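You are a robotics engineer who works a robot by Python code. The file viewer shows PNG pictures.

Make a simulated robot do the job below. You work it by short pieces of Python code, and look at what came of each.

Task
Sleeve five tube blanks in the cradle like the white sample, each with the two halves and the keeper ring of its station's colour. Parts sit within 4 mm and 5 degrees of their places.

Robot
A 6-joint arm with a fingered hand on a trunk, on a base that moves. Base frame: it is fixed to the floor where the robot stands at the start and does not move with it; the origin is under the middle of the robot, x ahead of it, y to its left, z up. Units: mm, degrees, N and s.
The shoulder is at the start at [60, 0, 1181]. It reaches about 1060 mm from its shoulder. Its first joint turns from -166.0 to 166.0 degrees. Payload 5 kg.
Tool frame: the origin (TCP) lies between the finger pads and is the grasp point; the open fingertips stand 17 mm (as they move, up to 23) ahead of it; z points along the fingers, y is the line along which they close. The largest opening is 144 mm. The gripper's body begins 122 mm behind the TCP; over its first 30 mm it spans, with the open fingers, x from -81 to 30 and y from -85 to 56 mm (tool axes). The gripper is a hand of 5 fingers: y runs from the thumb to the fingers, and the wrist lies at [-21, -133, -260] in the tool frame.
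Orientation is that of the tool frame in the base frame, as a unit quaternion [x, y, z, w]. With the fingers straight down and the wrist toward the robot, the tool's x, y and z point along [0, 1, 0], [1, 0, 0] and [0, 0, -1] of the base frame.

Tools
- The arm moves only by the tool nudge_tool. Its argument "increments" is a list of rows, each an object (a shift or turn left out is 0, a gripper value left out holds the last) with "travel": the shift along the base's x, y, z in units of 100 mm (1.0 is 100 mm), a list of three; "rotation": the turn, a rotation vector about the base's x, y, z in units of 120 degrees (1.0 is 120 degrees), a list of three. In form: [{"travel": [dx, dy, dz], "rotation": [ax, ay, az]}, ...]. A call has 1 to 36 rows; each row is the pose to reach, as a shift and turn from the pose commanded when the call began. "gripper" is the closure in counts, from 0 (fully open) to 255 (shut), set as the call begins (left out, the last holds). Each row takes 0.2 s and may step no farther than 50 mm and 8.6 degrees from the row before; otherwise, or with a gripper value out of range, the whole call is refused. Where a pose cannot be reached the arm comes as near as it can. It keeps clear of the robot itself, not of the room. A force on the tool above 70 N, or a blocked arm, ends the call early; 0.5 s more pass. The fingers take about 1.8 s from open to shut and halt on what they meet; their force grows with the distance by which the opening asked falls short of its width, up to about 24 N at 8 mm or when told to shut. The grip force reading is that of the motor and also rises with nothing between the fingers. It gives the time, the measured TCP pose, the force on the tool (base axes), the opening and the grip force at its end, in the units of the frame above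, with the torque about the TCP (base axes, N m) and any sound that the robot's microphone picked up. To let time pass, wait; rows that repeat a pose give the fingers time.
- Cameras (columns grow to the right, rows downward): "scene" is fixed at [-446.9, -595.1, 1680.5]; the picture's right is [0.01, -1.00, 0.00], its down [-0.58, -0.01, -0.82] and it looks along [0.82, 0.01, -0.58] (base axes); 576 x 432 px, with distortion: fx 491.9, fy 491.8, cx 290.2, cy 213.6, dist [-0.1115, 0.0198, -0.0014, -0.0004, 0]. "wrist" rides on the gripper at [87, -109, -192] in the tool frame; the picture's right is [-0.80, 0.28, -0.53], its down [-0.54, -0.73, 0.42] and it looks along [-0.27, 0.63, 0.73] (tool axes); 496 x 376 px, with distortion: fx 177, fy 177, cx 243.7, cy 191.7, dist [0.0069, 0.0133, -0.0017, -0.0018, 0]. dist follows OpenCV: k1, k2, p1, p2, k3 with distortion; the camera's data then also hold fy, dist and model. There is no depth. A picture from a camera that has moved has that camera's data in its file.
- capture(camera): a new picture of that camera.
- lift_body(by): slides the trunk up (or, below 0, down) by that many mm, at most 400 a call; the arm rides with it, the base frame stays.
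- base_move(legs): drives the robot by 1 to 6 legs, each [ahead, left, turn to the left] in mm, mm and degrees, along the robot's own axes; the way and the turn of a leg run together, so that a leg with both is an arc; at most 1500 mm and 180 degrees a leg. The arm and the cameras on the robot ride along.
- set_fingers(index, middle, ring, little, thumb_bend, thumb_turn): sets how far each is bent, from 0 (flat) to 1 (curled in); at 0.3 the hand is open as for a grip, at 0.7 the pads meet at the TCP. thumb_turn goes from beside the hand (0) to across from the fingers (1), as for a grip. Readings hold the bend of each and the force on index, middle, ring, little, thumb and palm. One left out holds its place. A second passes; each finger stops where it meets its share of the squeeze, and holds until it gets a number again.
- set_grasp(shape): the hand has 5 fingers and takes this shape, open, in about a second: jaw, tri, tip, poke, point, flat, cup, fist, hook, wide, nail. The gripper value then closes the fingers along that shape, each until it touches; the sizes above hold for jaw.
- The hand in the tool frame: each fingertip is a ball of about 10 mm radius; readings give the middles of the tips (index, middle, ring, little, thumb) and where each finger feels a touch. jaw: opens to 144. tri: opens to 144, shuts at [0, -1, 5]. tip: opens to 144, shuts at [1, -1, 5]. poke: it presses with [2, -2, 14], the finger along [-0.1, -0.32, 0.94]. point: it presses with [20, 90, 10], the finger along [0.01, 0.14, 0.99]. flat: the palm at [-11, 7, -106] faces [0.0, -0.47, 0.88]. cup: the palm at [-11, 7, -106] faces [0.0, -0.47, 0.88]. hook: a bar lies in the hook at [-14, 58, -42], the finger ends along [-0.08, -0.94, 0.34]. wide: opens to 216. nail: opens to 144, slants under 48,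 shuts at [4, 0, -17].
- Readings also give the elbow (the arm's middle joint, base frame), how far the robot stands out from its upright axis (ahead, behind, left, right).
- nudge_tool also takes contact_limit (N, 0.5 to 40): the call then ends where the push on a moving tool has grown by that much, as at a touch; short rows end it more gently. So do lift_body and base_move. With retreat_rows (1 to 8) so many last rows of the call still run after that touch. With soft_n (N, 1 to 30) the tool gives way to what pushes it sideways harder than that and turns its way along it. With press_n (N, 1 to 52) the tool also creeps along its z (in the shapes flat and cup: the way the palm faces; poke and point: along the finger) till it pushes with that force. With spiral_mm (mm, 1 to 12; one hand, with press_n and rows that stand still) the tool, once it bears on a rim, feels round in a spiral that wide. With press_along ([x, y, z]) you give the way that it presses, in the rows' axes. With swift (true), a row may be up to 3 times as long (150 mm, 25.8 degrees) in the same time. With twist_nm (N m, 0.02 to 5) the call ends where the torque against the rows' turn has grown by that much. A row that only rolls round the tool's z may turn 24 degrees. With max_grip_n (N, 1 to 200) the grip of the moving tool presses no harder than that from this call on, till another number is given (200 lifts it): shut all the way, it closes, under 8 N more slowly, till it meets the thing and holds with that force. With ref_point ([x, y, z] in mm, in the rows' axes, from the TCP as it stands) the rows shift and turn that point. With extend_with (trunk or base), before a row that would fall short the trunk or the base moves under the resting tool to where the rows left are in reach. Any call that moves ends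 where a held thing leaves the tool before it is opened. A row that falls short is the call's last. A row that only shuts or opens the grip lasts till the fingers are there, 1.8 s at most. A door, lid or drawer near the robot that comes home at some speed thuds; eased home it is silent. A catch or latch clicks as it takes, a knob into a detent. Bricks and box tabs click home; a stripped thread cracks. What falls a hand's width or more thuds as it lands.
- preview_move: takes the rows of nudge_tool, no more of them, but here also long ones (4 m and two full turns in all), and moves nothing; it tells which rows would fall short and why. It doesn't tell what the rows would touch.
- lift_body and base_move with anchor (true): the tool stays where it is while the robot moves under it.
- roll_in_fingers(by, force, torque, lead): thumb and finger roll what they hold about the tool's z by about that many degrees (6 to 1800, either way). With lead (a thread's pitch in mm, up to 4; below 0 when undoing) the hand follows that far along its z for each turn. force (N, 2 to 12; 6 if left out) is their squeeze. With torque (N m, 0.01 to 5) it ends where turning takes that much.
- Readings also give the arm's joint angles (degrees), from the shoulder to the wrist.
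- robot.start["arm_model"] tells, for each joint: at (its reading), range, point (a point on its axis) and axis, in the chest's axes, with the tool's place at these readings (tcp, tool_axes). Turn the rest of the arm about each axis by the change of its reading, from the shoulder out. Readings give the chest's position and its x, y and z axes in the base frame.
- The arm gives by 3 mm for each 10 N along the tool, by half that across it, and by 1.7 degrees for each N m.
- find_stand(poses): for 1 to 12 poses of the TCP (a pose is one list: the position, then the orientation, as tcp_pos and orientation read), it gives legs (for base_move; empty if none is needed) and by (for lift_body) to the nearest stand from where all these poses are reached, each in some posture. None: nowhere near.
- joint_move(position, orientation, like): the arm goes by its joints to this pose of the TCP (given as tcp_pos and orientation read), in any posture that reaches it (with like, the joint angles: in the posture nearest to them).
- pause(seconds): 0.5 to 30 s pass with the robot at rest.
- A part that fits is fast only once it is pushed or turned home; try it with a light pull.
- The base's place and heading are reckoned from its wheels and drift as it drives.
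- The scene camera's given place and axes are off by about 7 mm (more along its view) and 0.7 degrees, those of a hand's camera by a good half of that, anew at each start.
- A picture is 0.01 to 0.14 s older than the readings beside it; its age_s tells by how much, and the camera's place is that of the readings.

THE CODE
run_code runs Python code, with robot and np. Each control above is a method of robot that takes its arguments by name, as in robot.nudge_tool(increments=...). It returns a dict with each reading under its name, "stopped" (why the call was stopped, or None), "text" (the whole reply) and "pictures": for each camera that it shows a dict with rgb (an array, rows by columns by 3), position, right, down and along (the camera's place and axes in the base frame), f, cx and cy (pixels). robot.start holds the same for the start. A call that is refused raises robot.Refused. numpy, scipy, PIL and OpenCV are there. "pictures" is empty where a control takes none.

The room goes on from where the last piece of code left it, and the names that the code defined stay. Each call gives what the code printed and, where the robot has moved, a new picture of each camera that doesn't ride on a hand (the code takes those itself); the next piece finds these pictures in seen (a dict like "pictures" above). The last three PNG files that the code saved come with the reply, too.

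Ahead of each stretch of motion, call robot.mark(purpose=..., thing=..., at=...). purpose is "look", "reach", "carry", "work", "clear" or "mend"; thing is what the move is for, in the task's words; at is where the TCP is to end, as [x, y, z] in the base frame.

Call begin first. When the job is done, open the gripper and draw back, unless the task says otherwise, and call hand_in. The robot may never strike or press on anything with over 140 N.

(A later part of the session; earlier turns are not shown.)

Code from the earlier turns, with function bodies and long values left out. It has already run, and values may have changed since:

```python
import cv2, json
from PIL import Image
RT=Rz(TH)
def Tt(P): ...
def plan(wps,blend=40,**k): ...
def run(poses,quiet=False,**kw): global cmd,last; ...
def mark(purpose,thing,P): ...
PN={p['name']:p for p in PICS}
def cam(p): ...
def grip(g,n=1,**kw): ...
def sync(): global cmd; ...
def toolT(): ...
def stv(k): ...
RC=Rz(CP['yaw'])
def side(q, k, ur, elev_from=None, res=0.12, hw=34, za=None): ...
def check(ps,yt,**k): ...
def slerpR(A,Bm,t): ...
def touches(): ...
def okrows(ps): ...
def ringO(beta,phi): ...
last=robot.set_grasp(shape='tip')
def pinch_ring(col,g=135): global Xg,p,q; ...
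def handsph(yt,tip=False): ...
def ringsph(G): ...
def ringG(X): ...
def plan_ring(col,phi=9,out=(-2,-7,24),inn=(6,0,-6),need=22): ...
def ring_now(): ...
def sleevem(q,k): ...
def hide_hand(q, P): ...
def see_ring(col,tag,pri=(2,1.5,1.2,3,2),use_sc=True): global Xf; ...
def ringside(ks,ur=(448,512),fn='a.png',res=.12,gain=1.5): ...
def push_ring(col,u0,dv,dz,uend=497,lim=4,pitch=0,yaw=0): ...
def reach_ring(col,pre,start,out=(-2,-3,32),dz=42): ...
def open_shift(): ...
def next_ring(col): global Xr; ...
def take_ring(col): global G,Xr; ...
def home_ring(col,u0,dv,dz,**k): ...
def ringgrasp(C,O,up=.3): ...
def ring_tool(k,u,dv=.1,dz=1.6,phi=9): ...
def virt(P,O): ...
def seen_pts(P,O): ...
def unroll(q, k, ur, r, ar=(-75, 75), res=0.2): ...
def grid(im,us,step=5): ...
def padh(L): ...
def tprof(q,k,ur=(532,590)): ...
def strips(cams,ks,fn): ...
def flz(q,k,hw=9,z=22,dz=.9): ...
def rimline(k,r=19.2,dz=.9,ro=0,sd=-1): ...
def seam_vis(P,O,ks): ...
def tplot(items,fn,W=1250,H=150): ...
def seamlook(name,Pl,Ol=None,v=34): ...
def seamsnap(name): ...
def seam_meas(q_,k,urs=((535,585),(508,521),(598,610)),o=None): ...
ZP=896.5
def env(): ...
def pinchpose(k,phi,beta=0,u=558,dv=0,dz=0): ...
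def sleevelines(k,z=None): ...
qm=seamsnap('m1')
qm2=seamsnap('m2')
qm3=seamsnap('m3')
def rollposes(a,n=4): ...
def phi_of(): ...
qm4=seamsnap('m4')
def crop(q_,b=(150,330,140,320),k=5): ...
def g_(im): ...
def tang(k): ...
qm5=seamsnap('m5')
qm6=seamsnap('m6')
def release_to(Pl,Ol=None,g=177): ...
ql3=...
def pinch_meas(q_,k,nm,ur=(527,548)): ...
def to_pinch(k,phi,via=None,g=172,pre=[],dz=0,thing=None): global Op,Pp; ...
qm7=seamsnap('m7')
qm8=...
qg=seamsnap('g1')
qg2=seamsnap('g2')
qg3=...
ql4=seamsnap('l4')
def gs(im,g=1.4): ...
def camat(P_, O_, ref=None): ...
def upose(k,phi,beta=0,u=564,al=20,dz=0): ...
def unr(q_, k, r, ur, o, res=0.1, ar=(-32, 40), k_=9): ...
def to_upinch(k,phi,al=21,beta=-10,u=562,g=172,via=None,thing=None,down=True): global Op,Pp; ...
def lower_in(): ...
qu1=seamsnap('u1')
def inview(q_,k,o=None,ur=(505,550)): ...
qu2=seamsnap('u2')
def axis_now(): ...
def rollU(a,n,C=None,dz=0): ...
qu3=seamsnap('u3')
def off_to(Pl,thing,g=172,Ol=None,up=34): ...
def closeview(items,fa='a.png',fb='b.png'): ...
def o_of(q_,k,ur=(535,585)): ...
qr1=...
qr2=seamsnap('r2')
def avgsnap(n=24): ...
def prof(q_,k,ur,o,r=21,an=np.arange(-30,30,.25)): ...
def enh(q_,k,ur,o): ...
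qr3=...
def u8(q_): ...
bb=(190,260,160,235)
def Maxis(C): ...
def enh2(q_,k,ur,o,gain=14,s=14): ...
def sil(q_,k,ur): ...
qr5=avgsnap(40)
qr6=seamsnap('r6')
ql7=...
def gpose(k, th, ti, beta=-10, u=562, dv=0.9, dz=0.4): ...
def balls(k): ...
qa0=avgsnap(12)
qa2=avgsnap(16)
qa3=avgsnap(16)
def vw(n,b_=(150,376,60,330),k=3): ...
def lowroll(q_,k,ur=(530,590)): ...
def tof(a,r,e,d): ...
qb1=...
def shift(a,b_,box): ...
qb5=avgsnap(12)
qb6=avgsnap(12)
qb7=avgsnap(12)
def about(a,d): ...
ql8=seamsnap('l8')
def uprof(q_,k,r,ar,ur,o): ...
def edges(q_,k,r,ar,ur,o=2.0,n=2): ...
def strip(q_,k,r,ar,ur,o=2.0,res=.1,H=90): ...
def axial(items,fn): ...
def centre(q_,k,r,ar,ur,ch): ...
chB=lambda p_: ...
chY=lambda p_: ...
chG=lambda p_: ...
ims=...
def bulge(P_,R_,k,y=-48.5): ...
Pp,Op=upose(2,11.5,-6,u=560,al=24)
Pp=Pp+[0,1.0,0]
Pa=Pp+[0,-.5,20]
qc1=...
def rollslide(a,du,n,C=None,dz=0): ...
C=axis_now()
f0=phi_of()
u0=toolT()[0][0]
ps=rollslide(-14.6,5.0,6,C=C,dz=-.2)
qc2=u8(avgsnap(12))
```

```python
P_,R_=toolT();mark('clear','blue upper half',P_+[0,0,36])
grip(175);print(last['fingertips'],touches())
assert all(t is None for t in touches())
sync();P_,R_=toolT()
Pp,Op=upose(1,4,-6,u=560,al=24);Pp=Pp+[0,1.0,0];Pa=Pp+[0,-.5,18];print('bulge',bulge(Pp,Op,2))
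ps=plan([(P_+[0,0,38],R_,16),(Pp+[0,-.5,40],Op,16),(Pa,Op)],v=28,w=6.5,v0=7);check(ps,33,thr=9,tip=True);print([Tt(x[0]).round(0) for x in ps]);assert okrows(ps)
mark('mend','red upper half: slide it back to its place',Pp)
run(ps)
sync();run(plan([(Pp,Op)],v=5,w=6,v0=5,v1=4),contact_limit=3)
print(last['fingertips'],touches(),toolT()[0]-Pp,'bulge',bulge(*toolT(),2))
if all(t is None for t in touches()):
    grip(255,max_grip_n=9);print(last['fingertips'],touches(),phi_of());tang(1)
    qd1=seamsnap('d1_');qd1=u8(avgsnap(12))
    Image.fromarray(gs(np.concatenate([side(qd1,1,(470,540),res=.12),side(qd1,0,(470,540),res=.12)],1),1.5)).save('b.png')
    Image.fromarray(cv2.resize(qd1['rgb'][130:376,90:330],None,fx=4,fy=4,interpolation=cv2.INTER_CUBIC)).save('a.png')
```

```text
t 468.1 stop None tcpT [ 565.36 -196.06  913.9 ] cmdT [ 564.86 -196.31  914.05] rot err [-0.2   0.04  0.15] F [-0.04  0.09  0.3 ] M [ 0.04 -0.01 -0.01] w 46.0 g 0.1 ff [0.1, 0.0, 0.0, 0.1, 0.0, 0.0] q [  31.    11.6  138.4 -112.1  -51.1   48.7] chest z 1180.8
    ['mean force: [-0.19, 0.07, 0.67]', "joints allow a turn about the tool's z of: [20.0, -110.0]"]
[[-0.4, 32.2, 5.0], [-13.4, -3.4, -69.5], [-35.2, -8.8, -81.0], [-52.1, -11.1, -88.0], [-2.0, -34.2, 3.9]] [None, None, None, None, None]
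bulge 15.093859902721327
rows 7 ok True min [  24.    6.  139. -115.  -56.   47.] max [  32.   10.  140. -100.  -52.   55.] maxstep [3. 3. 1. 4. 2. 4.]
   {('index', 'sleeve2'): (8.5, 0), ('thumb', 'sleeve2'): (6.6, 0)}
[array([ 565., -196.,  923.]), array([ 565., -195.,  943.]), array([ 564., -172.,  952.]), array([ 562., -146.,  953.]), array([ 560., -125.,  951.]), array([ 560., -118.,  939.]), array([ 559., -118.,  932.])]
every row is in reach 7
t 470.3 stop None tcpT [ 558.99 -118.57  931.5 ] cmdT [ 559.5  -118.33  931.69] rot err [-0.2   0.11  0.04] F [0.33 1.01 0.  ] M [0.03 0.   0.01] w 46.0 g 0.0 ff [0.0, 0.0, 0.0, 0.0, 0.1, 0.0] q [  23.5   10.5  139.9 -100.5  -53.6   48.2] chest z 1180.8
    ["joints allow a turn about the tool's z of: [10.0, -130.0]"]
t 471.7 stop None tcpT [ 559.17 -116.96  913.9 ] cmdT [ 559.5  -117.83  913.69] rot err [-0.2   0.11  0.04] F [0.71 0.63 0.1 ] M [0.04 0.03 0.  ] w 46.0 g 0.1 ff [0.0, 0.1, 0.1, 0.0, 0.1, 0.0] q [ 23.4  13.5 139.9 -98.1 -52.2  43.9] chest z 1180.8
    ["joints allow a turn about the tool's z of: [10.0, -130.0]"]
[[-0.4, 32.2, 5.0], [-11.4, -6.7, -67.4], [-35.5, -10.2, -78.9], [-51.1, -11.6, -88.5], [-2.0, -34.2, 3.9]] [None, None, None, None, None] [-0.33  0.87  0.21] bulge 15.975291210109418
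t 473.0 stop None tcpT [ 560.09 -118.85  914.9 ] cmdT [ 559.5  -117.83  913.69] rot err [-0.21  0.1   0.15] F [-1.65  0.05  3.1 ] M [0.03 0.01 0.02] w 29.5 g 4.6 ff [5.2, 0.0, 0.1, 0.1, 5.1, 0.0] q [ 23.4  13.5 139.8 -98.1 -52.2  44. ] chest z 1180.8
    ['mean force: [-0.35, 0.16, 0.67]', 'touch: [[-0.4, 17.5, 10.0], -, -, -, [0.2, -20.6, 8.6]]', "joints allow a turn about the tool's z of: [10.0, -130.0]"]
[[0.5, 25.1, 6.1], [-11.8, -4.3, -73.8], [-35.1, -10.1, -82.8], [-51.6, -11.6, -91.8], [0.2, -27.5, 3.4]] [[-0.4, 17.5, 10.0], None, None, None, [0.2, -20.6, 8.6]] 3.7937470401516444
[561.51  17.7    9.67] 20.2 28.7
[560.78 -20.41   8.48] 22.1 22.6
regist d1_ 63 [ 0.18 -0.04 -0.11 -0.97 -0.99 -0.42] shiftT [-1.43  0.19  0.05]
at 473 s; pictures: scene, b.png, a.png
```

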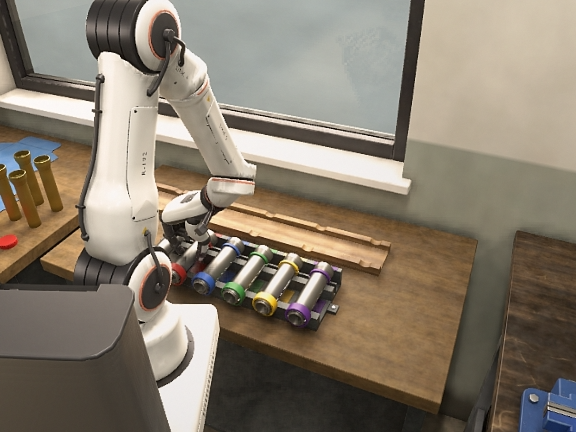

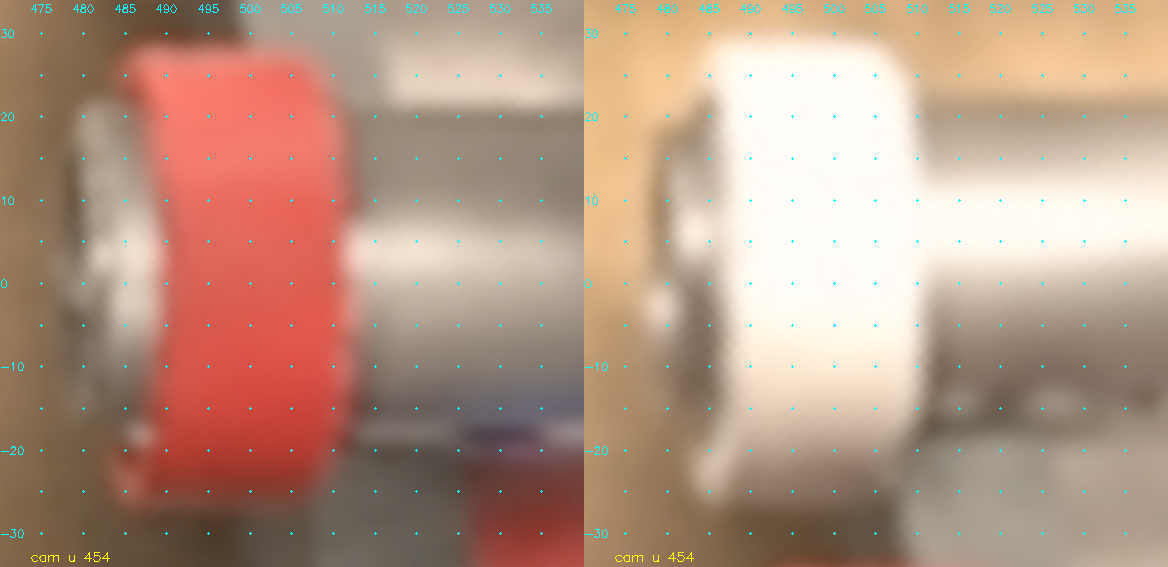

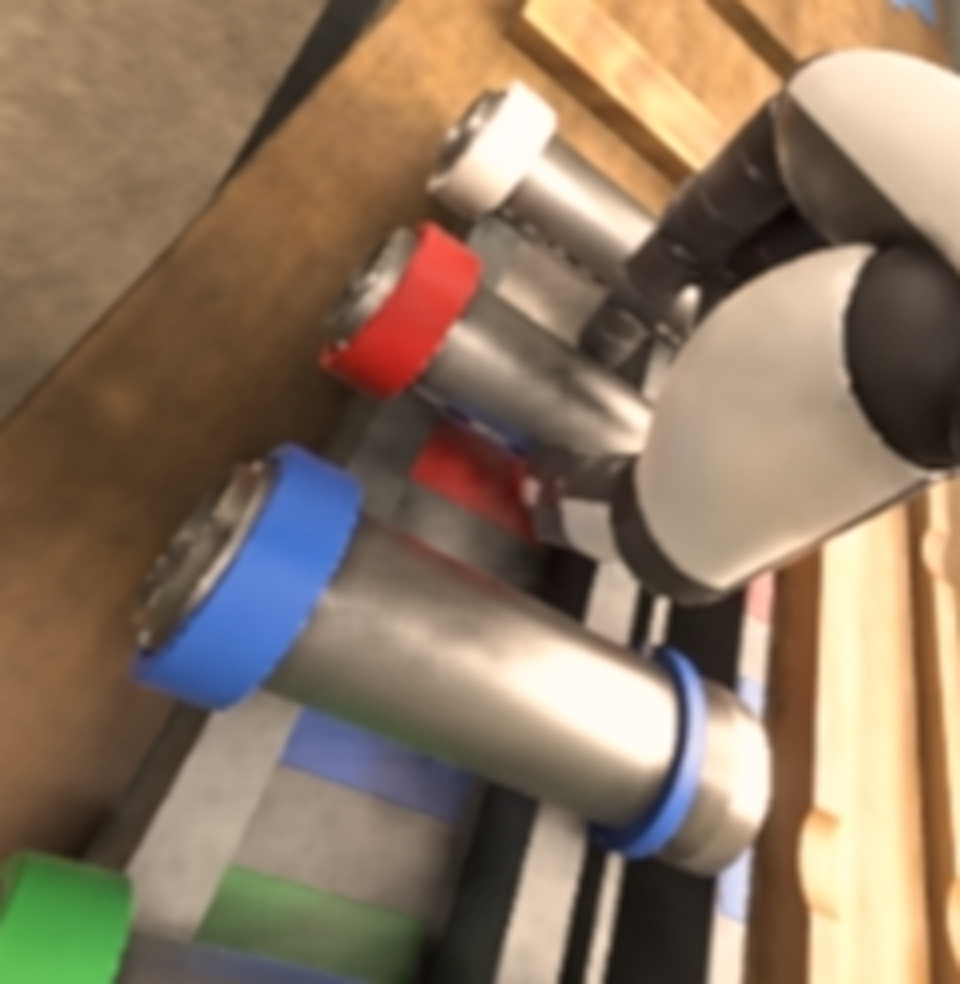

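```python
u0=toolT()[0][0];ps=rollslide(0,3.5,2,C=np.array([560,stv(1),ZP]))
run(ps,contact_limit=8)
print(toolT()[0][0]-u0,last['fingertips'],touches());tang(1)
qd2=seamsnap('d2_');qd2=u8(avgsnap(12));print(Tt(qd2['position'])-Tt(qd1['position']))
Image.fromarray(gs(np.concatenate([side(qd1,1,(470,520),res=.11),side(qd2,1,(470,520),res=.11),side(qc2,2,(470,520),res=.11)],1),1.3)).save('a.png')
```

```text
t 473.8 stop None tcpT [ 563.63 -117.98  915.2 ] cmdT [ 563.59 -118.86  914.9 ] rot err [ 0. -0.  0.] F [-0.61  1.15  4.  ] M [-0.01  0.04  0.03] w 27.8 g 5.3 ff [6.1, 0.0, 0.1, 0.0, 5.3, 0.0] q [ 23.4  13.8 139.2 -98.4 -52.4  44.3] chest z 1180.8
    ['touch: [[0.1, 18.6, 10.1], -, -, -, [-0.1, -18.6, 9.4]]', "joints allow a turn about the tool's z of: [20.0, -130.0]"]
3.543734274372923 [[0.5, 25.1, 6.1], [-11.9, -4.8, -75.1], [-34.5, -8.5, -86.1], [-52.3, -9.8, -93.7], [0.7, -26.9, 3.9]] [[0.1, 18.6, 10.1], None, None, None, [-0.1, -18.6, 9.4]]
[564.56  19.68   9.9 ] 22.0 26.7
[564.7  -17.49   8.15] 19.3 25.0
regist d2_ 67 [-0.11 -0.16  0.06 -0.79 -0.75 -0.64] shiftT [-1.25 -0.08  0.22]
[3.25 1.7  0.76]
at 474 s; pictures: scene, a.png
```

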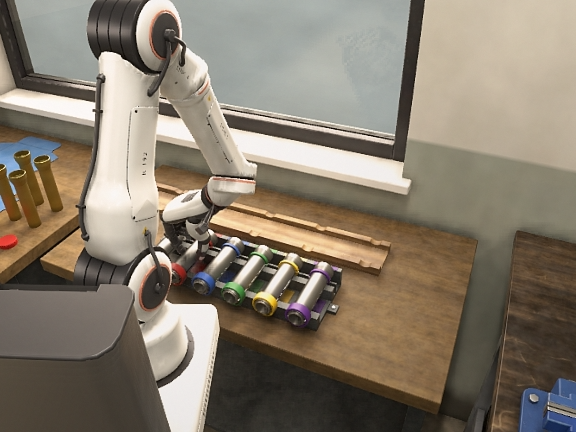

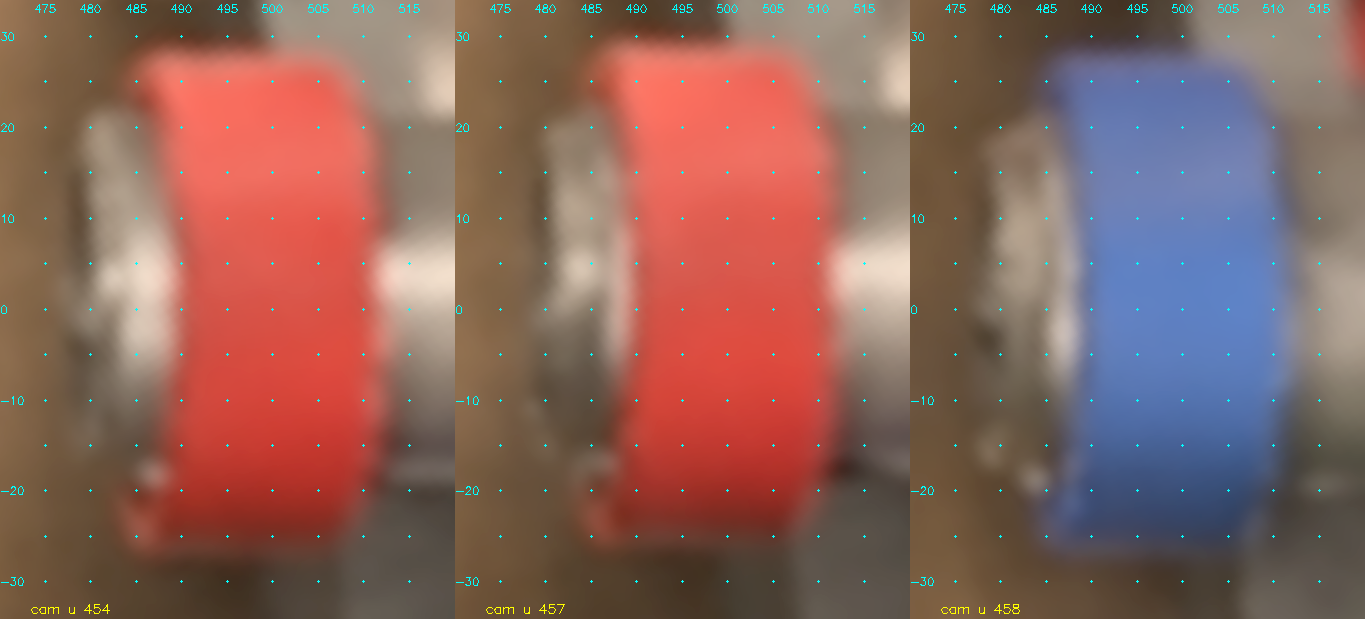

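```python
Pl=[647,stv(2)+51,986]
if off_to(Pl,'red upper half',g=175):
    ql9=seamsnap('l9')
    for k in(2,1,0): seam_meas(ql9,k)
    o2=sum(sil(ql9,2,(535,585)))/2;o1=sum(sil(ql9,1,(535,585)))/2;print(o2,o1)
    closeview([(ql3,2,2.0),(ql9,2,o2),(ql9,1,o1),(ql7,0,1.95)])
    axial([('l7',ql7,0,1.95,-7.7),('l9',ql9,0,2.2,-7.7),('l8',ql8,1,2.4,-8.5),('l9',ql9,1,o1,-8.5),('l8',ql8,2,1.7,-9),('l9',ql9,2,o2,-8.5)],'b.png')
```

```text
t 475.2 stop None tcpT [ 563.68 -117.09  913.4 ] cmdT [ 563.59 -118.86  914.9 ] rot err [ 0.03 -0.11 -0.11] F [-0.13 -0.71 -0.3 ] M [-0.03  0.01  0.01] w 45.3 g 0.0 ff [0.0, 0.0, 0.1, 0.1, 0.1, 0.0] q [ 23.4  14.  139.2 -98.2 -52.2  44.1] chest z 1180.8
    ['mean force: [-0.35, 0.31, 1.4]', "joints allow a turn about the tool's z of: [20.0, -130.0]"]
[[0.1, 33.0, 6.8], [-11.8, -6.0, -68.6], [-34.9, -9.6, -78.7], [-50.6, -11.9, -87.8], [-0.9, -33.9, 5.4]] [None, None, None, None, None]
rows 10 ok True min [  24.   10.  115. -101. -107.   46.] max [ 43.  38. 139. -76. -53.  58.] maxstep [4. 5. 4. 4. 8. 4.]
   {('thumb', 'sleeve1'): (4.2, 0)}
every row is in reach 10
t 478.2 stop None tcpT [ 648.54 -148.27  986.5 ] cmdT [ 647.   -147.44  986.  ] rot err [ 0.42  0.17 -0.01] F [0.24 0.21 0.  ] M [-0.02  0.01 -0.03] w 44.9 g 0.1 ff [0.1, 0.1, 0.1, 0.0, 0.0, 0.1] q [  42.5   37.7  114.9  -76.1 -107.1   58.7] chest z 1181.5
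    ["joints allow a turn about the tool's z of: [90.0, -210.0]"]
regist l9 93 [ 0.07  0.01  0.15  0.04  0.22 -1.29] shiftT [-0.25 -1.28 -0.01]
blue   e45.4 top 23.1 bot -19.4 o 1.85  [upper edge,dip,rim,lower edge] [[9.7, 1.3, -5.3, -18.5], [2.8, 0.5, -6.2, -20.0], [7.0, 0.9, -4.8, -17.8]]
red    e34.1 top 24.0 bot -19.2 o 2.40  [upper edge,dip,rim,lower edge] [[5.6, 1.9, -6.3, -6.7], [6.2, 2.5, -5.6, -14.8], [5.3, 1.3, -6.0, -6.3]]
white  e26.9 top 24.2 bot -21.5 o 1.35  [upper edge,dip,rim,lower edge] [[10.0, 6.2, -4.0, -4.3], [10.0, 6.2, -1.0, -1.3], [9.2, 4.5, -1.9, -9.4]]
1.8500000000000014 2.4000000000000004
at 478 s; pictures: scene, a.png, b.png
```

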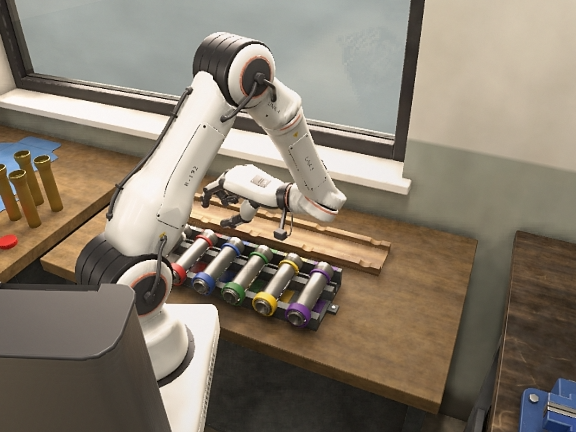

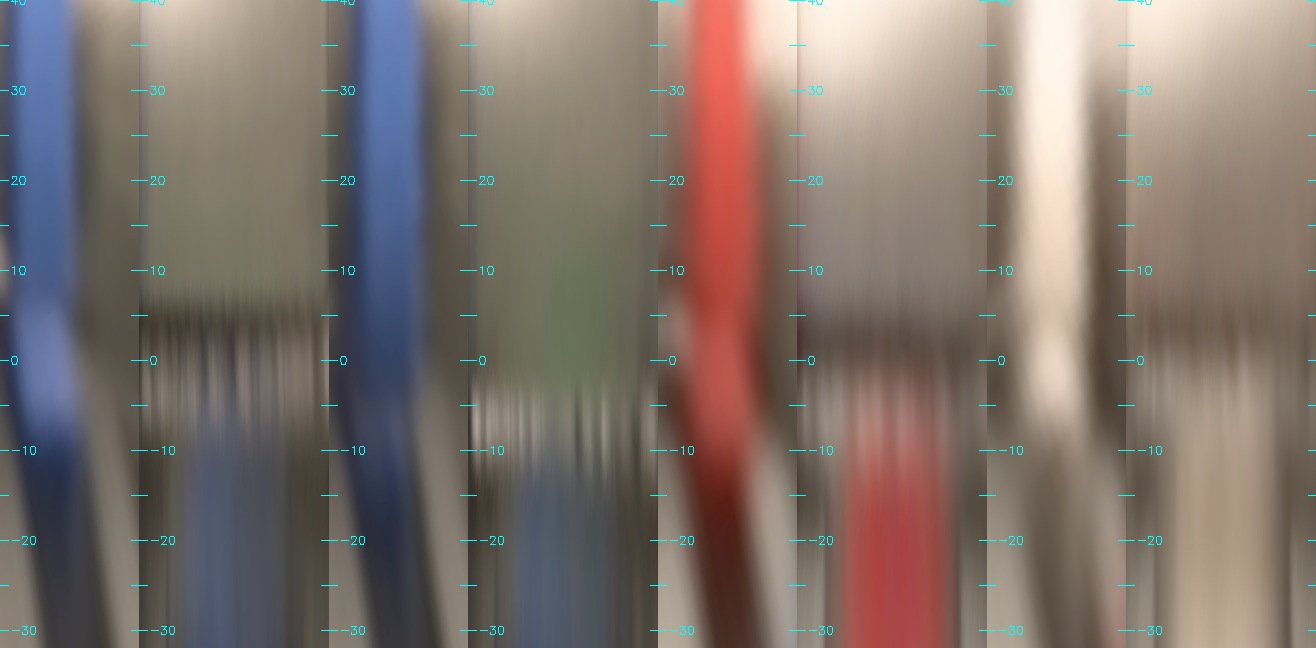

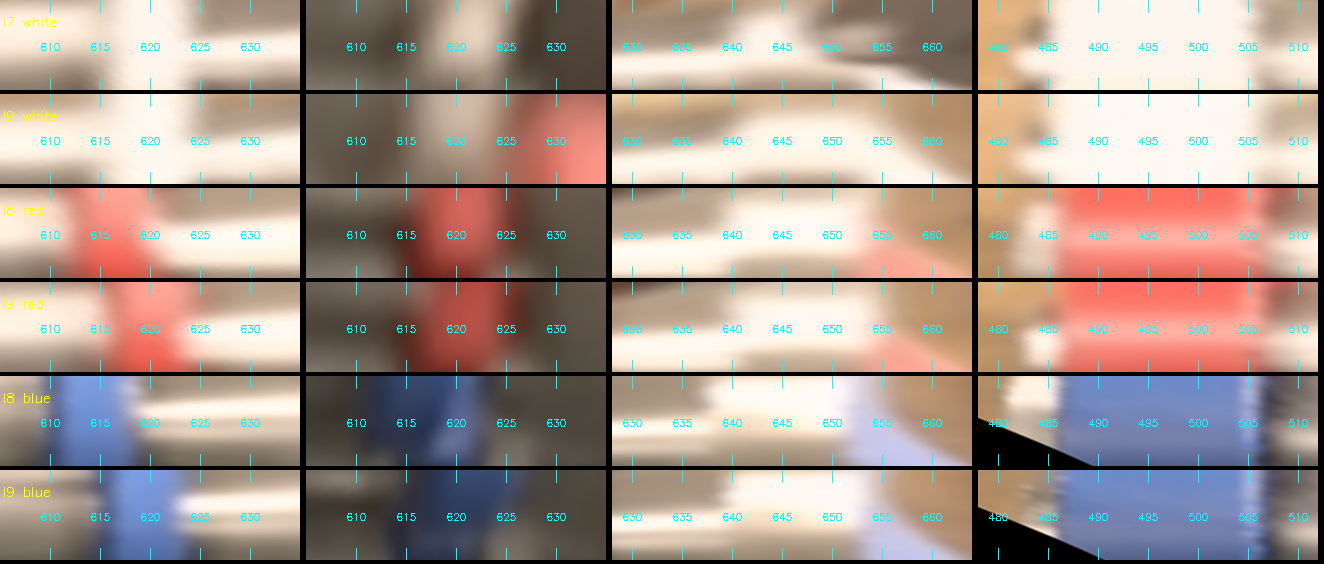

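```python
sync();Pp,Op=upose(2,11,-6,u=562,al=19);Pp=Pp+[0,1.2,0];Pa=Pp+[0,-.5,22];print('bulge',bulge(Pp,Op,3))
ps=plan([(Pa+[8,0,26],slerpR(Op,ringO(-2,42),.12),26),(Pa,Op)],v=34,w=6.5);check(ps,34,thr=7,tip=True);assert okrows(ps)
mark('mend','blue upper half: roll it level like the sample',Pp)
run(ps,gripper=174)
sync();run(plan([(Pp,Op)],v=5,w=6,v0=5,v1=4),contact_limit=3)
print(last['fingertips'],touches(),toolT()[0]-Pp,'bulge',bulge(*toolT(),3))
qe0=seamsnap('e0_');qe0=u8(avgsnap(12))
if all(t is None for t in touches()):
    grip(255,max_grip_n=11);print(last['fingertips'],touches(),phi_of());tang(2);print(axis_now()-[0,stv(2),ZP])
    qe1=seamsnap('e1_');qe1=u8(avgsnap(12))
    Image.fromarray(gs(np.concatenate([crop(u8(x),bb,7) for x in(qc1,qe0,qe1)],1))).save('a.png')
```

```text
bulge 5.901732097974822
rows 8 ok True min [  42.   16.  116. -102. -105.   43.] max [ 44.  36. 137. -78. -69.  58.] maxstep [1. 5. 4. 5. 7. 3.]
   {}
every row is in reach 8
t 480.2 stop None tcpT [ 559.43 -200.25  934.5 ] cmdT [ 561.5  -199.76  933.09] rot err [-0.35 -0.15  0.18] F [0.01 0.22 0.5 ] M [-0.01 -0.   -0.01] w 44.9 g 0.0 ff [0.0, 0.0, 0.0, 0.0, 0.0, 0.1] q [  41.5   15.5  136.9 -102.4  -68.7   43. ] chest z 1181.5
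    ["joints allow a turn about the tool's z of: [20.0, -120.0]"]
t 481.6 stop None tcpT [ 561.7  -198.95  910.1 ] cmdT [ 561.5  -199.26  911.09] rot err [0.27 0.33 0.12] F [-0.49  0.12 -0.4 ] M [ 0.    0.   -0.01] w 44.9 g 0.0 ff [0.1, 0.0, 0.1, 0.0, 0.1, 0.0] q [  41.5   20.1  136.  -100.9  -67.1   39. ] chest z 1181.5
    ["joints allow a turn about the tool's z of: [20.0, -120.0]"]
[[0.1, 33.0, 6.8], [-11.5, -6.1, -67.3], [-34.3, -9.8, -79.2], [-50.6, -11.9, -87.8], [-0.9, -33.9, 5.4]] [None, None, None, None, None] [ 0.2   0.32 -0.99] bulge 5.156768631292749
regist e0_ 58 [ 0.02 -0.04 -0.02 -0.39 -0.09 -0.62] shiftT [-0.56 -0.46  0.13]
t 482.9 stop None tcpT [ 561.86 -199.31  910.5 ] cmdT [ 561.5  -199.26  911.09] rot err [0.27 0.33 0.12] F [ 0.12 -1.04  1.  ] M [0.04 0.01 0.04] w 33.3 g 10.7 ff [8.8, 0.0, 0.0, 0.1, 10.2, 0.1] q [  41.6   20.   136.  -100.9  -67.    39.1] chest z 1181.5
    ['mean force: [-0.09, -0.3, 0.44]', 'touch: [[1.2, 20.0, 8.1], -, -, -, [0.0, -20.1, 7.1]]', "joints allow a turn about the tool's z of: [20.0, -120.0]"]
[[-0.3, 27.5, 5.6], [-12.1, -4.5, -73.9], [-34.5, -9.7, -84.8], [-51.1, -10.0, -93.7], [-0.5, -29.4, 4.4]] [[1.2, 20.0, 8.1], None, None, None, [0.0, -20.1, 7.1]] 11.265089429484743
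[561.49  20.34   9.89] 22.6 25.9
[562.54 -19.2    3.14] 19.5 9.3
[562.01   1.61   0.39]
regist e1_ 61 [-0.05 -0.    0.05 -0.32 -0.36 -0.32] shiftT [-0.56 -0.06  0.15]
at 483 s; pictures: scene, a.png
```

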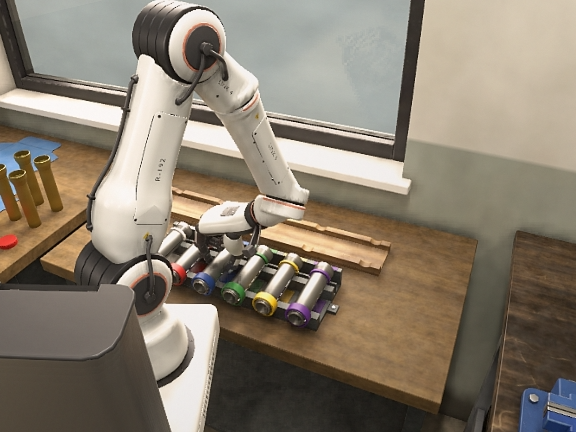

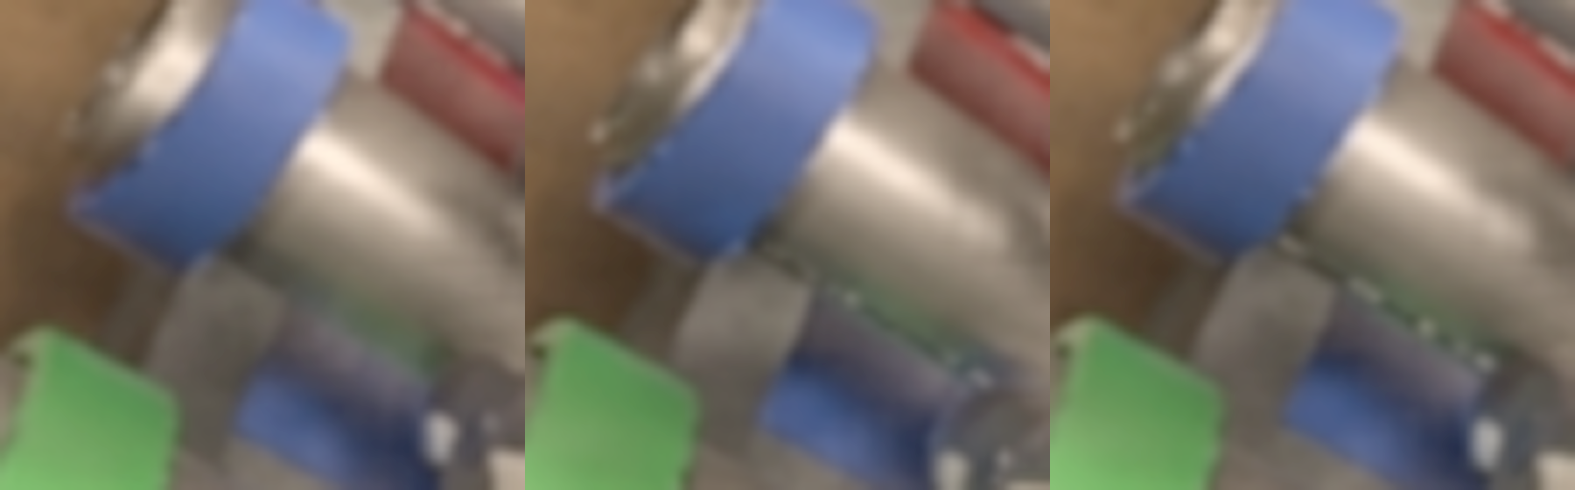

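```python
C=axis_now();C[2]=ZP+.3
f0=phi_of();ps=rollU(-11.5,5,C=C,dz=-.2);check(ps,28,thr=10,tip=True,ign=('sleeve2','tube2'));assert okrows(ps)
run(ps,twist_nm=.3)
print(phi_of()-f0,last['fingertips'],touches(),Maxis(C));tang(2)
qe2=seamsnap('e2_');qe2=u8(avgsnap(12))
Pl=[647,stv(2)+40,986]
if off_to(Pl,'blue upper half',g=174):
    ql10=seamsnap('l10')
    for k in(2,1): seam_meas(ql10,k)
    o2=sum(sil(ql10,2,(535,585)))/2;o1=sum(sil(ql10,1,(535,585)))/2;print(o2,o1)
    closeview([(ql3,2,2.0),(ql9,2,1.85),(ql10,2,o2),(ql10,1,o1)])
    axial([('l7',ql7,0,1.95,-7.7),('l10',ql10,0,2.2,-7.7),('l10',ql10,1,o1,-8.5),('l9',ql9,2,1.85,-9),('l10',ql10,2,o2,-8.5)],'b.png')
```

```text
rows 5 ok True min [  34.   14.  136. -109.  -65.   40.] max [  41.   19.  138. -103.  -54.   45.] maxstep [2. 1. 1. 2. 3. 2.]
   {}
every row is in reach 5
t 484.3 stop None tcpT [ 562.05 -195.2   910.2 ] cmdT [ 561.87 -196.53  910.52] rot err [ 0.32 -0.41  0.04] F [ 0.11 -2.02  2.5 ] M [-0.01  0.03 -0.01] w 32.9 g 11.2 ff [9.0, 0.1, 0.1, 0.0, 11.6, 0.1] q [  33.6   13.4  138.6 -108.4  -54.1   44.6] chest z 1180.6
    ['touch: [[0.8, 19.0, 8.3], -, -, -, [-0.4, -20.6, 7.6]]', "joints allow a turn about the tool's z of: [20.0, -110.0]"]
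-11.182132727771812 [[0.1, 25.2, 6.8], [-12.4, -2.5, -82.9], [-36.3, -6.5, -92.7], [-51.8, -8.2, -100.6], [-0.5, -29.4, 4.4]] [[0.8, 19.0, 8.3], None, None, None, [-0.4, -20.6, 7.6]] 0.019291615692855105
[562.14  22.25   5.39] 22.9 13.6
[563.24 -17.35   6.16] 18.4 19.5
regist e2_ 65 [ 0.02  0.01 -0.03 -1.   -0.7   0.47] shiftT [-0.97  0.54 -0.7 ]
t 485.8 stop None tcpT [ 562.43 -194.82  909.7 ] cmdT [ 561.87 -196.53  910.52] rot err [ 0.   -0.6   0.02] F [-0.89  0.05 -0.1 ] M [-0.04  0.02 -0.01] w 47.7 g 0.1 ff [0.1, 0.0, 0.1, 0.0, 0.0, 0.0] q [  33.3   13.2  138.8 -108.5  -53.5   44.5] chest z 1180.7
    ['mean force: [-0.32, -0.6, 0.67]', "joints allow a turn about the tool's z of: [20.0, -110.0]"]
[[-0.1, 33.7, 5.7], [-13.2, -5.5, -68.9], [-35.3, -10.5, -80.4], [-52.1, -11.0, -89.1], [0.1, -33.4, 4.1]] [None, None, None, None, None]
rows 11 ok True min [  33.    9.  114. -111. -108.   46.] max [ 44.  38. 139. -77. -55.  59.] maxstep [2. 4. 3. 5. 7. 4.]
   {('thumb', 'sleeve2'): (2.0, 0), ('thumb', 'tube2'): (6.8, 0)}
every row is in reach 11
t 488.8 stop None tcpT [ 648.32 -159.9   986.1 ] cmdT [ 647.   -158.44  986.  ] rot err [-0.13  0.29  0.07] F [ 0.13 -0.05  0.6 ] M [-0.01 -0.    0.02] w 47.8 g 0.1 ff [0.0, 0.0, 0.0, 0.0, 0.0, 0.0] q [  43.7   37.8  114.3  -77.2 -107.5   59.4] chest z 1181.8
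    ["joints allow a turn about the tool's z of: [90.0, -210.0]"]
regist l10 97 [ 0.01 -0.06  0.03 -0.26 -0.52  0.58] shiftT [-0.31  0.74  0.19]
blue   e43.8 top 23.1 bot -19.3 o 1.90  [upper edge,dip,rim,lower edge] [[5.8, 3.1, -4.6, -16.6], [5.8, 3.4, -4.6, -16.6], [6.5, 4.1, -2.2, -2.6]]
red    e33.1 top 23.7 bot -19.3 o 2.20  [upper edge,dip,rim,lower edge] [[6.3, 2.5, -5.6, -6.0], [6.0, 2.5, -6.0, -15.0], [6.0, 2.1, -6.0, -15.0]]
1.9000000000000004 2.1999999999999993
at 489 s; pictures: scene, a.png, b.png
```

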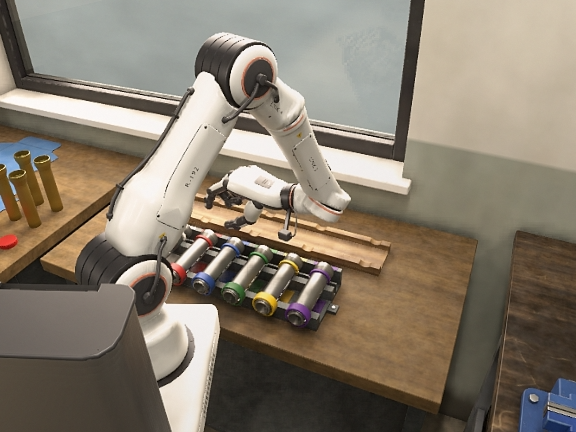

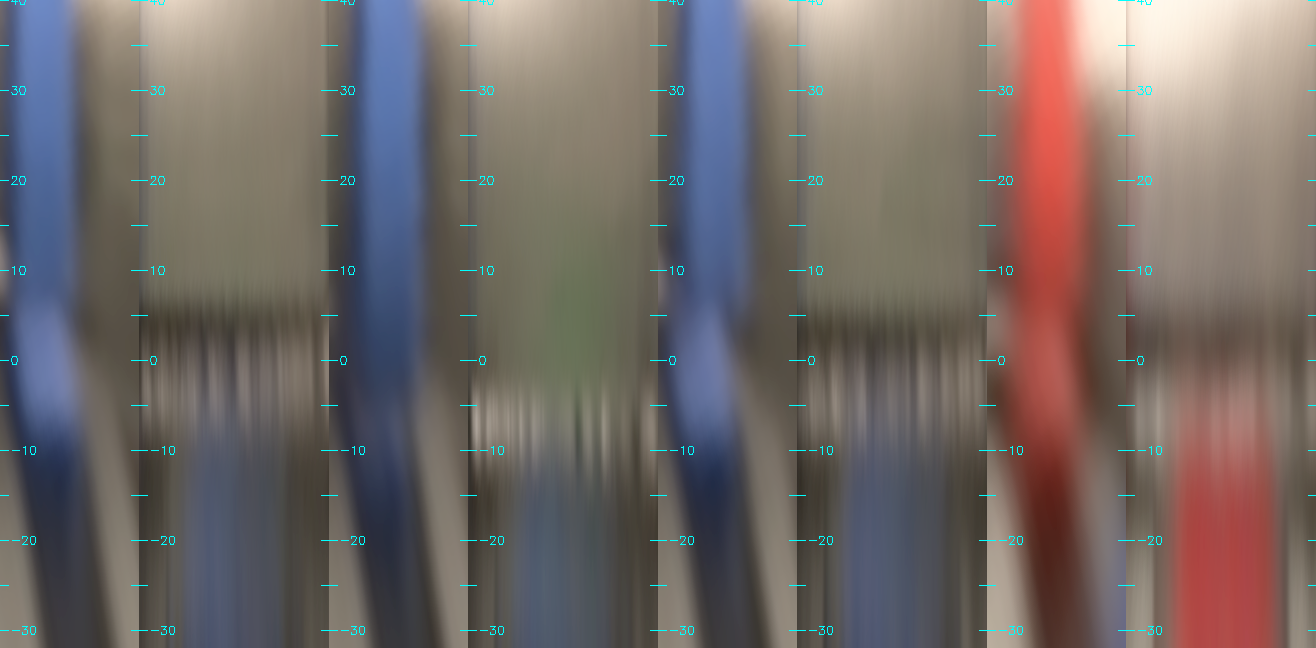

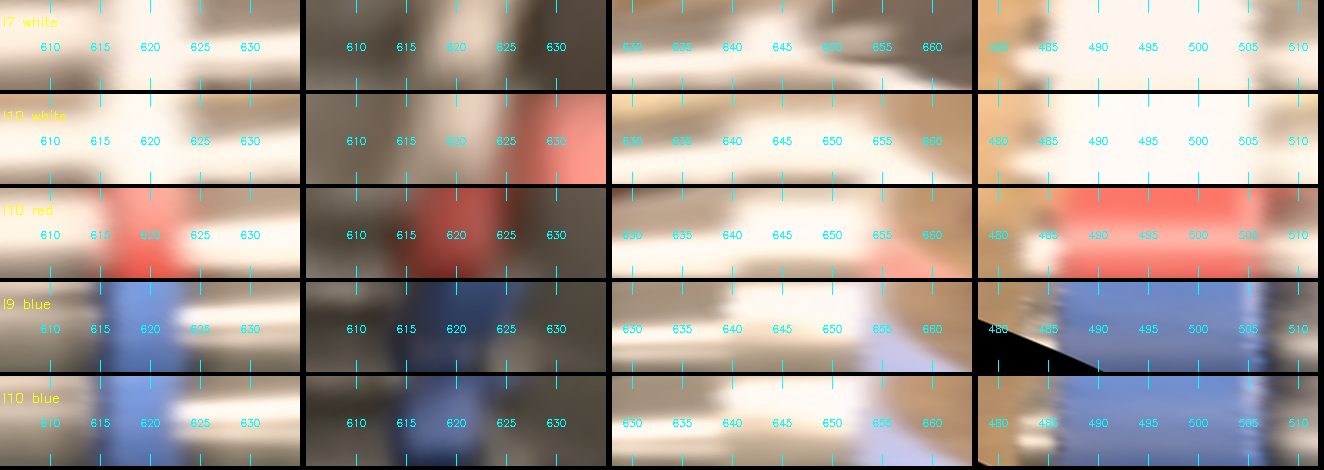

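```python
Pl=[647,stv(4)+46,988]
sync();ps=plan([(np.array(Pl,float),ringO(-2,42))],v=38,w=6.5);check(ps,35,thr=25,tip=True);assert okrows(ps)
mark('look','seams of the yellow and green sleeves',Pl);run(ps)
ql11=seamsnap('l11')
for k in(4,3,2): seam_meas(ql11,k)
o4=sum(sil(ql11,4,(535,585)))/2;o3=sum(sil(ql11,3,(535,585)))/2;print(o4,o3)
closeview([(ql3,2,2.0),(ql11,4,o4),(ql11,3,o3),(ql7,0,1.95)])
axial([('l7',ql7,0,1.95,-7.7),('l10',ql10,2,1.9,-8.5),('l11',ql11,2,2.2,-8.5),('l4',ql4,3,2,-9),('l11',ql11,3,o3,-8.5),('l11',ql11,4,o4,-4)],'b.png')
tplot([(ql11,4,(535,585),'now'),(ql3,2,(535,585),'ref'),(ql7,1,(535,585),'+5.3'),(ql11,3,(535,585),'now'),(ql7,0,(535,585),'sample')],'c.png')
```

```text
rows 8 ok True min [  45.   38.  100.  -82. -123.   60.] max [  59.   45.  113.  -78. -109.   70.] maxstep [3. 1. 3. 1. 3. 2.]
   {}
every row is in reach 8
t 491.4 stop None tcpT [ 644.78 -311.46  988.3 ] cmdT [ 647.   -312.47  988.  ] rot err [ 0.05  0.14 -0.13] F [ 0.16 -0.37 -0.4 ] M [0.01 0.03 0.03] w 47.8 g 0.0 ff [0.0, 0.0, 0.1, 0.0, 0.0, 0.1] q [  59.    44.5  100.4  -81.5 -123.2   70.4] chest z 1181.9
    ["joints allow a turn about the tool's z of: [130.0, -210.0]"]
regist l11 164 [-0.12 -0.08  0.1  -0.41 -0.89 -0.13] shiftT [-0.84  0.2   0.47]
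yellow e45.3 top 22.6 bot -19.9 o 1.35  [upper edge,dip,rim,lower edge] [[11.1, 8.6, 0.4, -10.2], [11.8, 9.2, 2.6, -5.9], [-1.2, -3.3, -23.6, -24.5]]
green  e34.1 top 22.9 bot -19.8 o 1.55  [upper edge,dip,rim,lower edge] [[4.3, -0.1, -11.7, -22.5], [5.2, 1.2, -6.4, -15.8], [5.5, 1.5, -6.1, -6.4]]
blue   e27.0 top 23.4 bot -18.4 o 2.50  [upper edge,dip,rim,lower edge] [[3.7, -1.0, -10.5, -10.8], [3.9, -1.3, -10.5, -19.2], [3.9, -1.0, -9.5, -9.8]]
1.3500000000000014 1.549999999999999
at 491 s; pictures: scene, a.png, b.png, c.png
```

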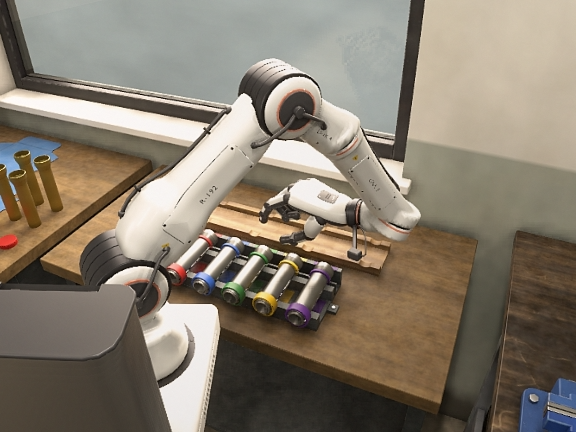

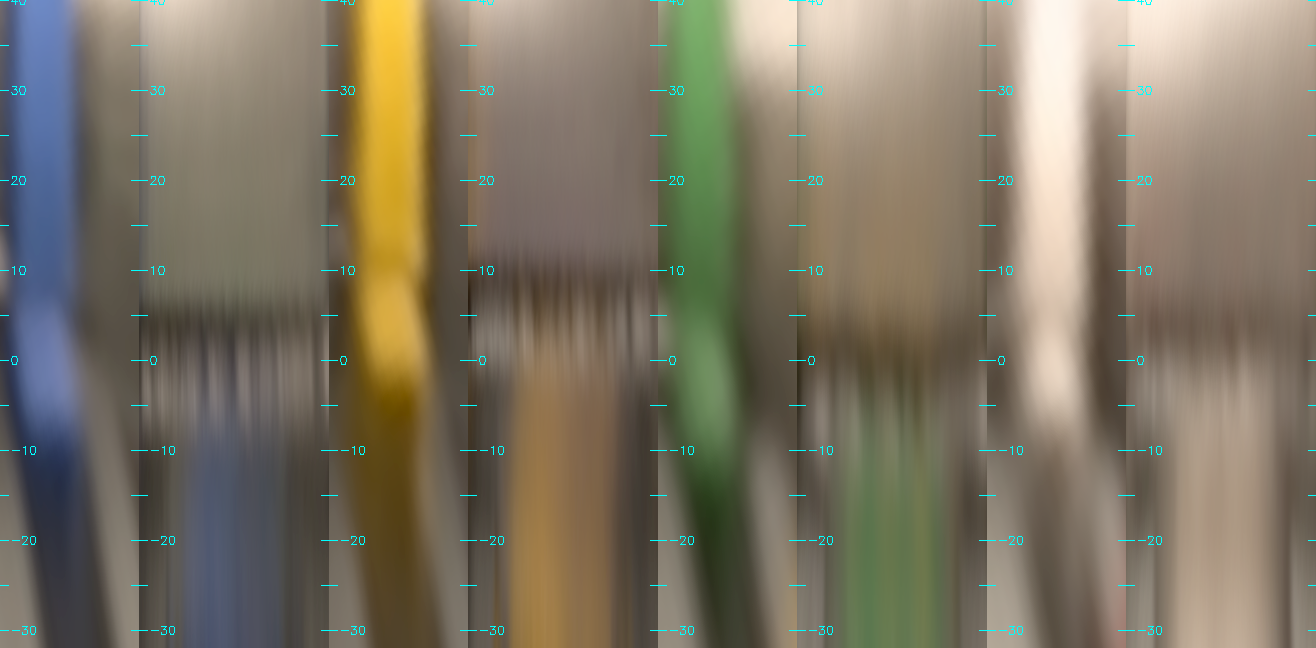

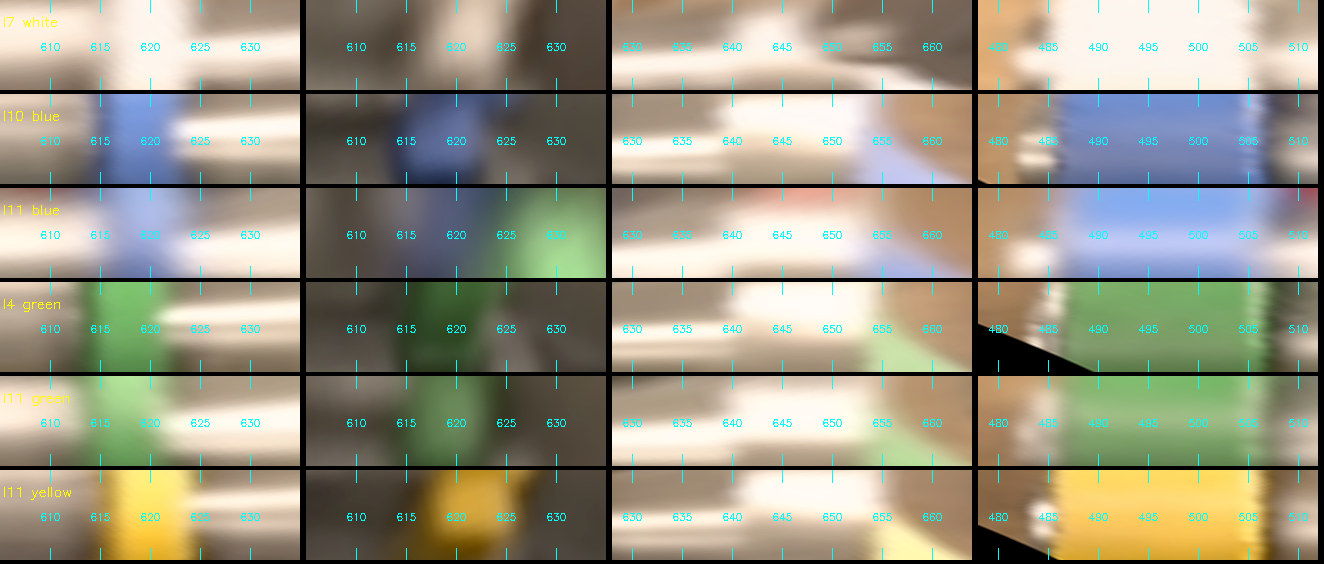

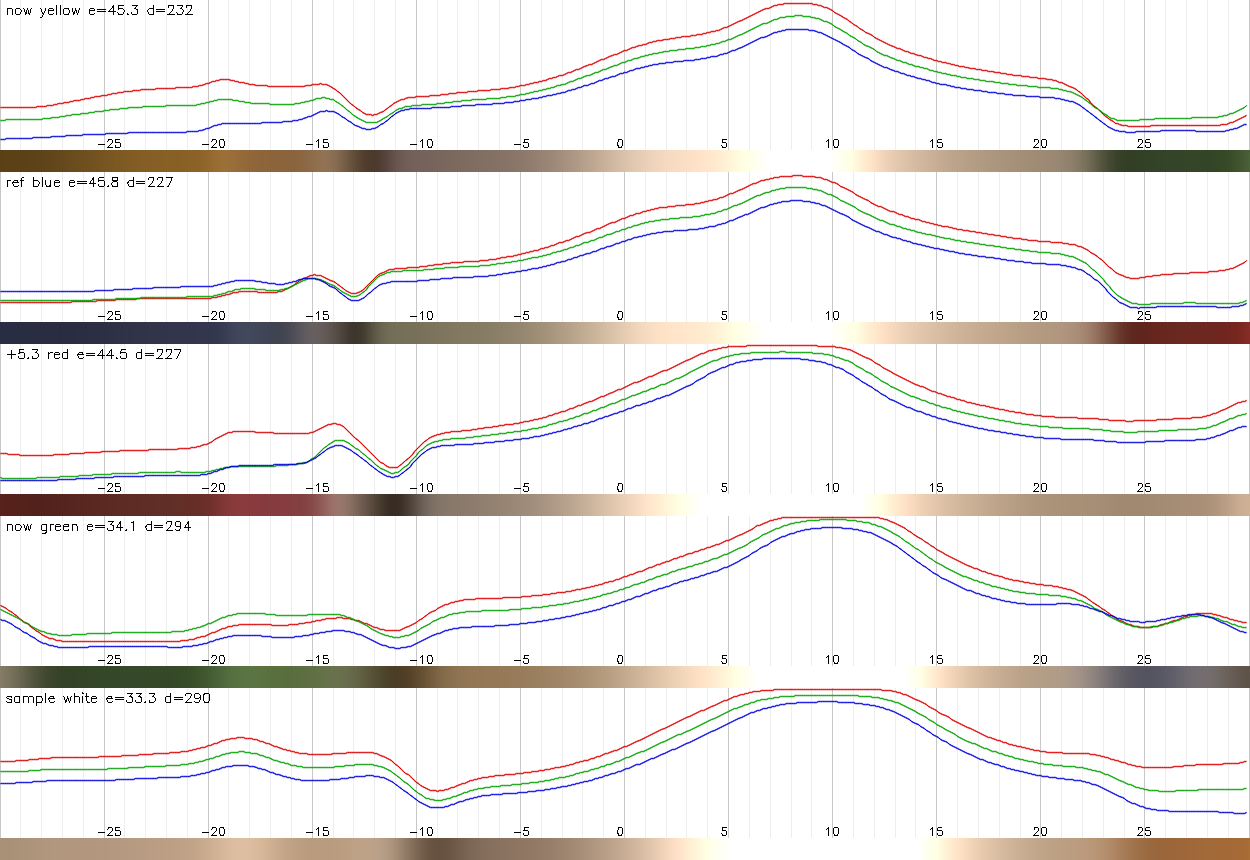

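```python
Pl=[647,stv(5)+46,988]
sync();ps=plan([(np.array(Pl,float),ringO(-2,42))],v=34,w=6.5);check(ps,35,thr=25,tip=True);assert okrows(ps)
mark('look','seam of the purple sleeve',Pl);run(ps)
ql12=seamsnap('l12')
for k in(5,4,3): seam_meas(ql12,k)
o5_=sum(sil(ql12,5,(535,585)))/2;o4_=sum(sil(ql12,4,(535,585)))/2;print(o5_,o4_)
closeview([(ql3,2,2.0),(ql12,5,o5_),(ql12,4,o4_),(ql7,0,1.95)])
axial([('l7',ql7,0,1.95,-7.7),('l11',ql11,4,o4,-4),('l12',ql12,4,o4_,-3),('l12',ql12,5,o5_,-6)],'b.png')
tplot([(ql12,5,(535,585),'now'),(ql3,2,(535,585),'ref'),(ql7,1,(535,585),'+5.3'),(ql12,4,(535,585),'now'),(ql3,1,(535,585),'+5.3'),(ql7,0,(535,585),'sample')],'c.png')
```

```text
rows 6 ok True min [  60.   45.   89.  -82. -134.   71.] max [  65.   50.   99.  -79. -124.   80.] maxstep [2. 2. 3. 1. 3. 2.]
   {}
every row is in reach 6
t 493.1 stop None tcpT [ 648.41 -393.19  987.8 ] cmdT [ 647.   -392.48  988.  ] rot err [ 0.17  0.12 -0.01] F [0.92 0.4  1.2 ] M [-0.01  0.03 -0.02] w 47.8 g 0.0 ff [0.1, 0.0, 0.0, 0.0, 0.1, 0.0] q [  65.2   50.5   88.4  -78.6 -134.3   80.2] chest z 1179.7
    ["joints allow a turn about the tool's z of: [130.0, -210.0]"]
regist l12 142 [-0.06 -0.07 -0.16 -2.79 -0.13  1.96] shiftT [-1.62  2.4  -1.8 ]
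purple e45.3 top 24.2 bot -18.4 o 2.90  [upper edge,dip,rim,lower edge] [[-0.5, -3.0, -7.4, -16.2], [-0.1, -3.0, -23.0, -34.7], [0.3, -3.0, -23.0, -23.9]]
yellow e34.1 top 24.1 bot -18.4 o 2.85  [upper edge,dip,rim,lower edge] [[11.5, 8.3, -1.4, -1.7], [11.7, 8.3, 1.5, 1.2], [12.0, 8.6, 1.8, 1.5]]
green  e26.9 top 24.3 bot -21.5 o 1.40  [upper edge,dip,rim,lower edge] [[8.3, 3.3, -6.6, -14.7], [8.6, 4.1, -4.7, -12.6], [8.9, 3.0, -3.2, -3.5]]
3.299999999999999 2.9000000000000004
at 493 s; pictures: scene, a.png, b.png, c.png
```

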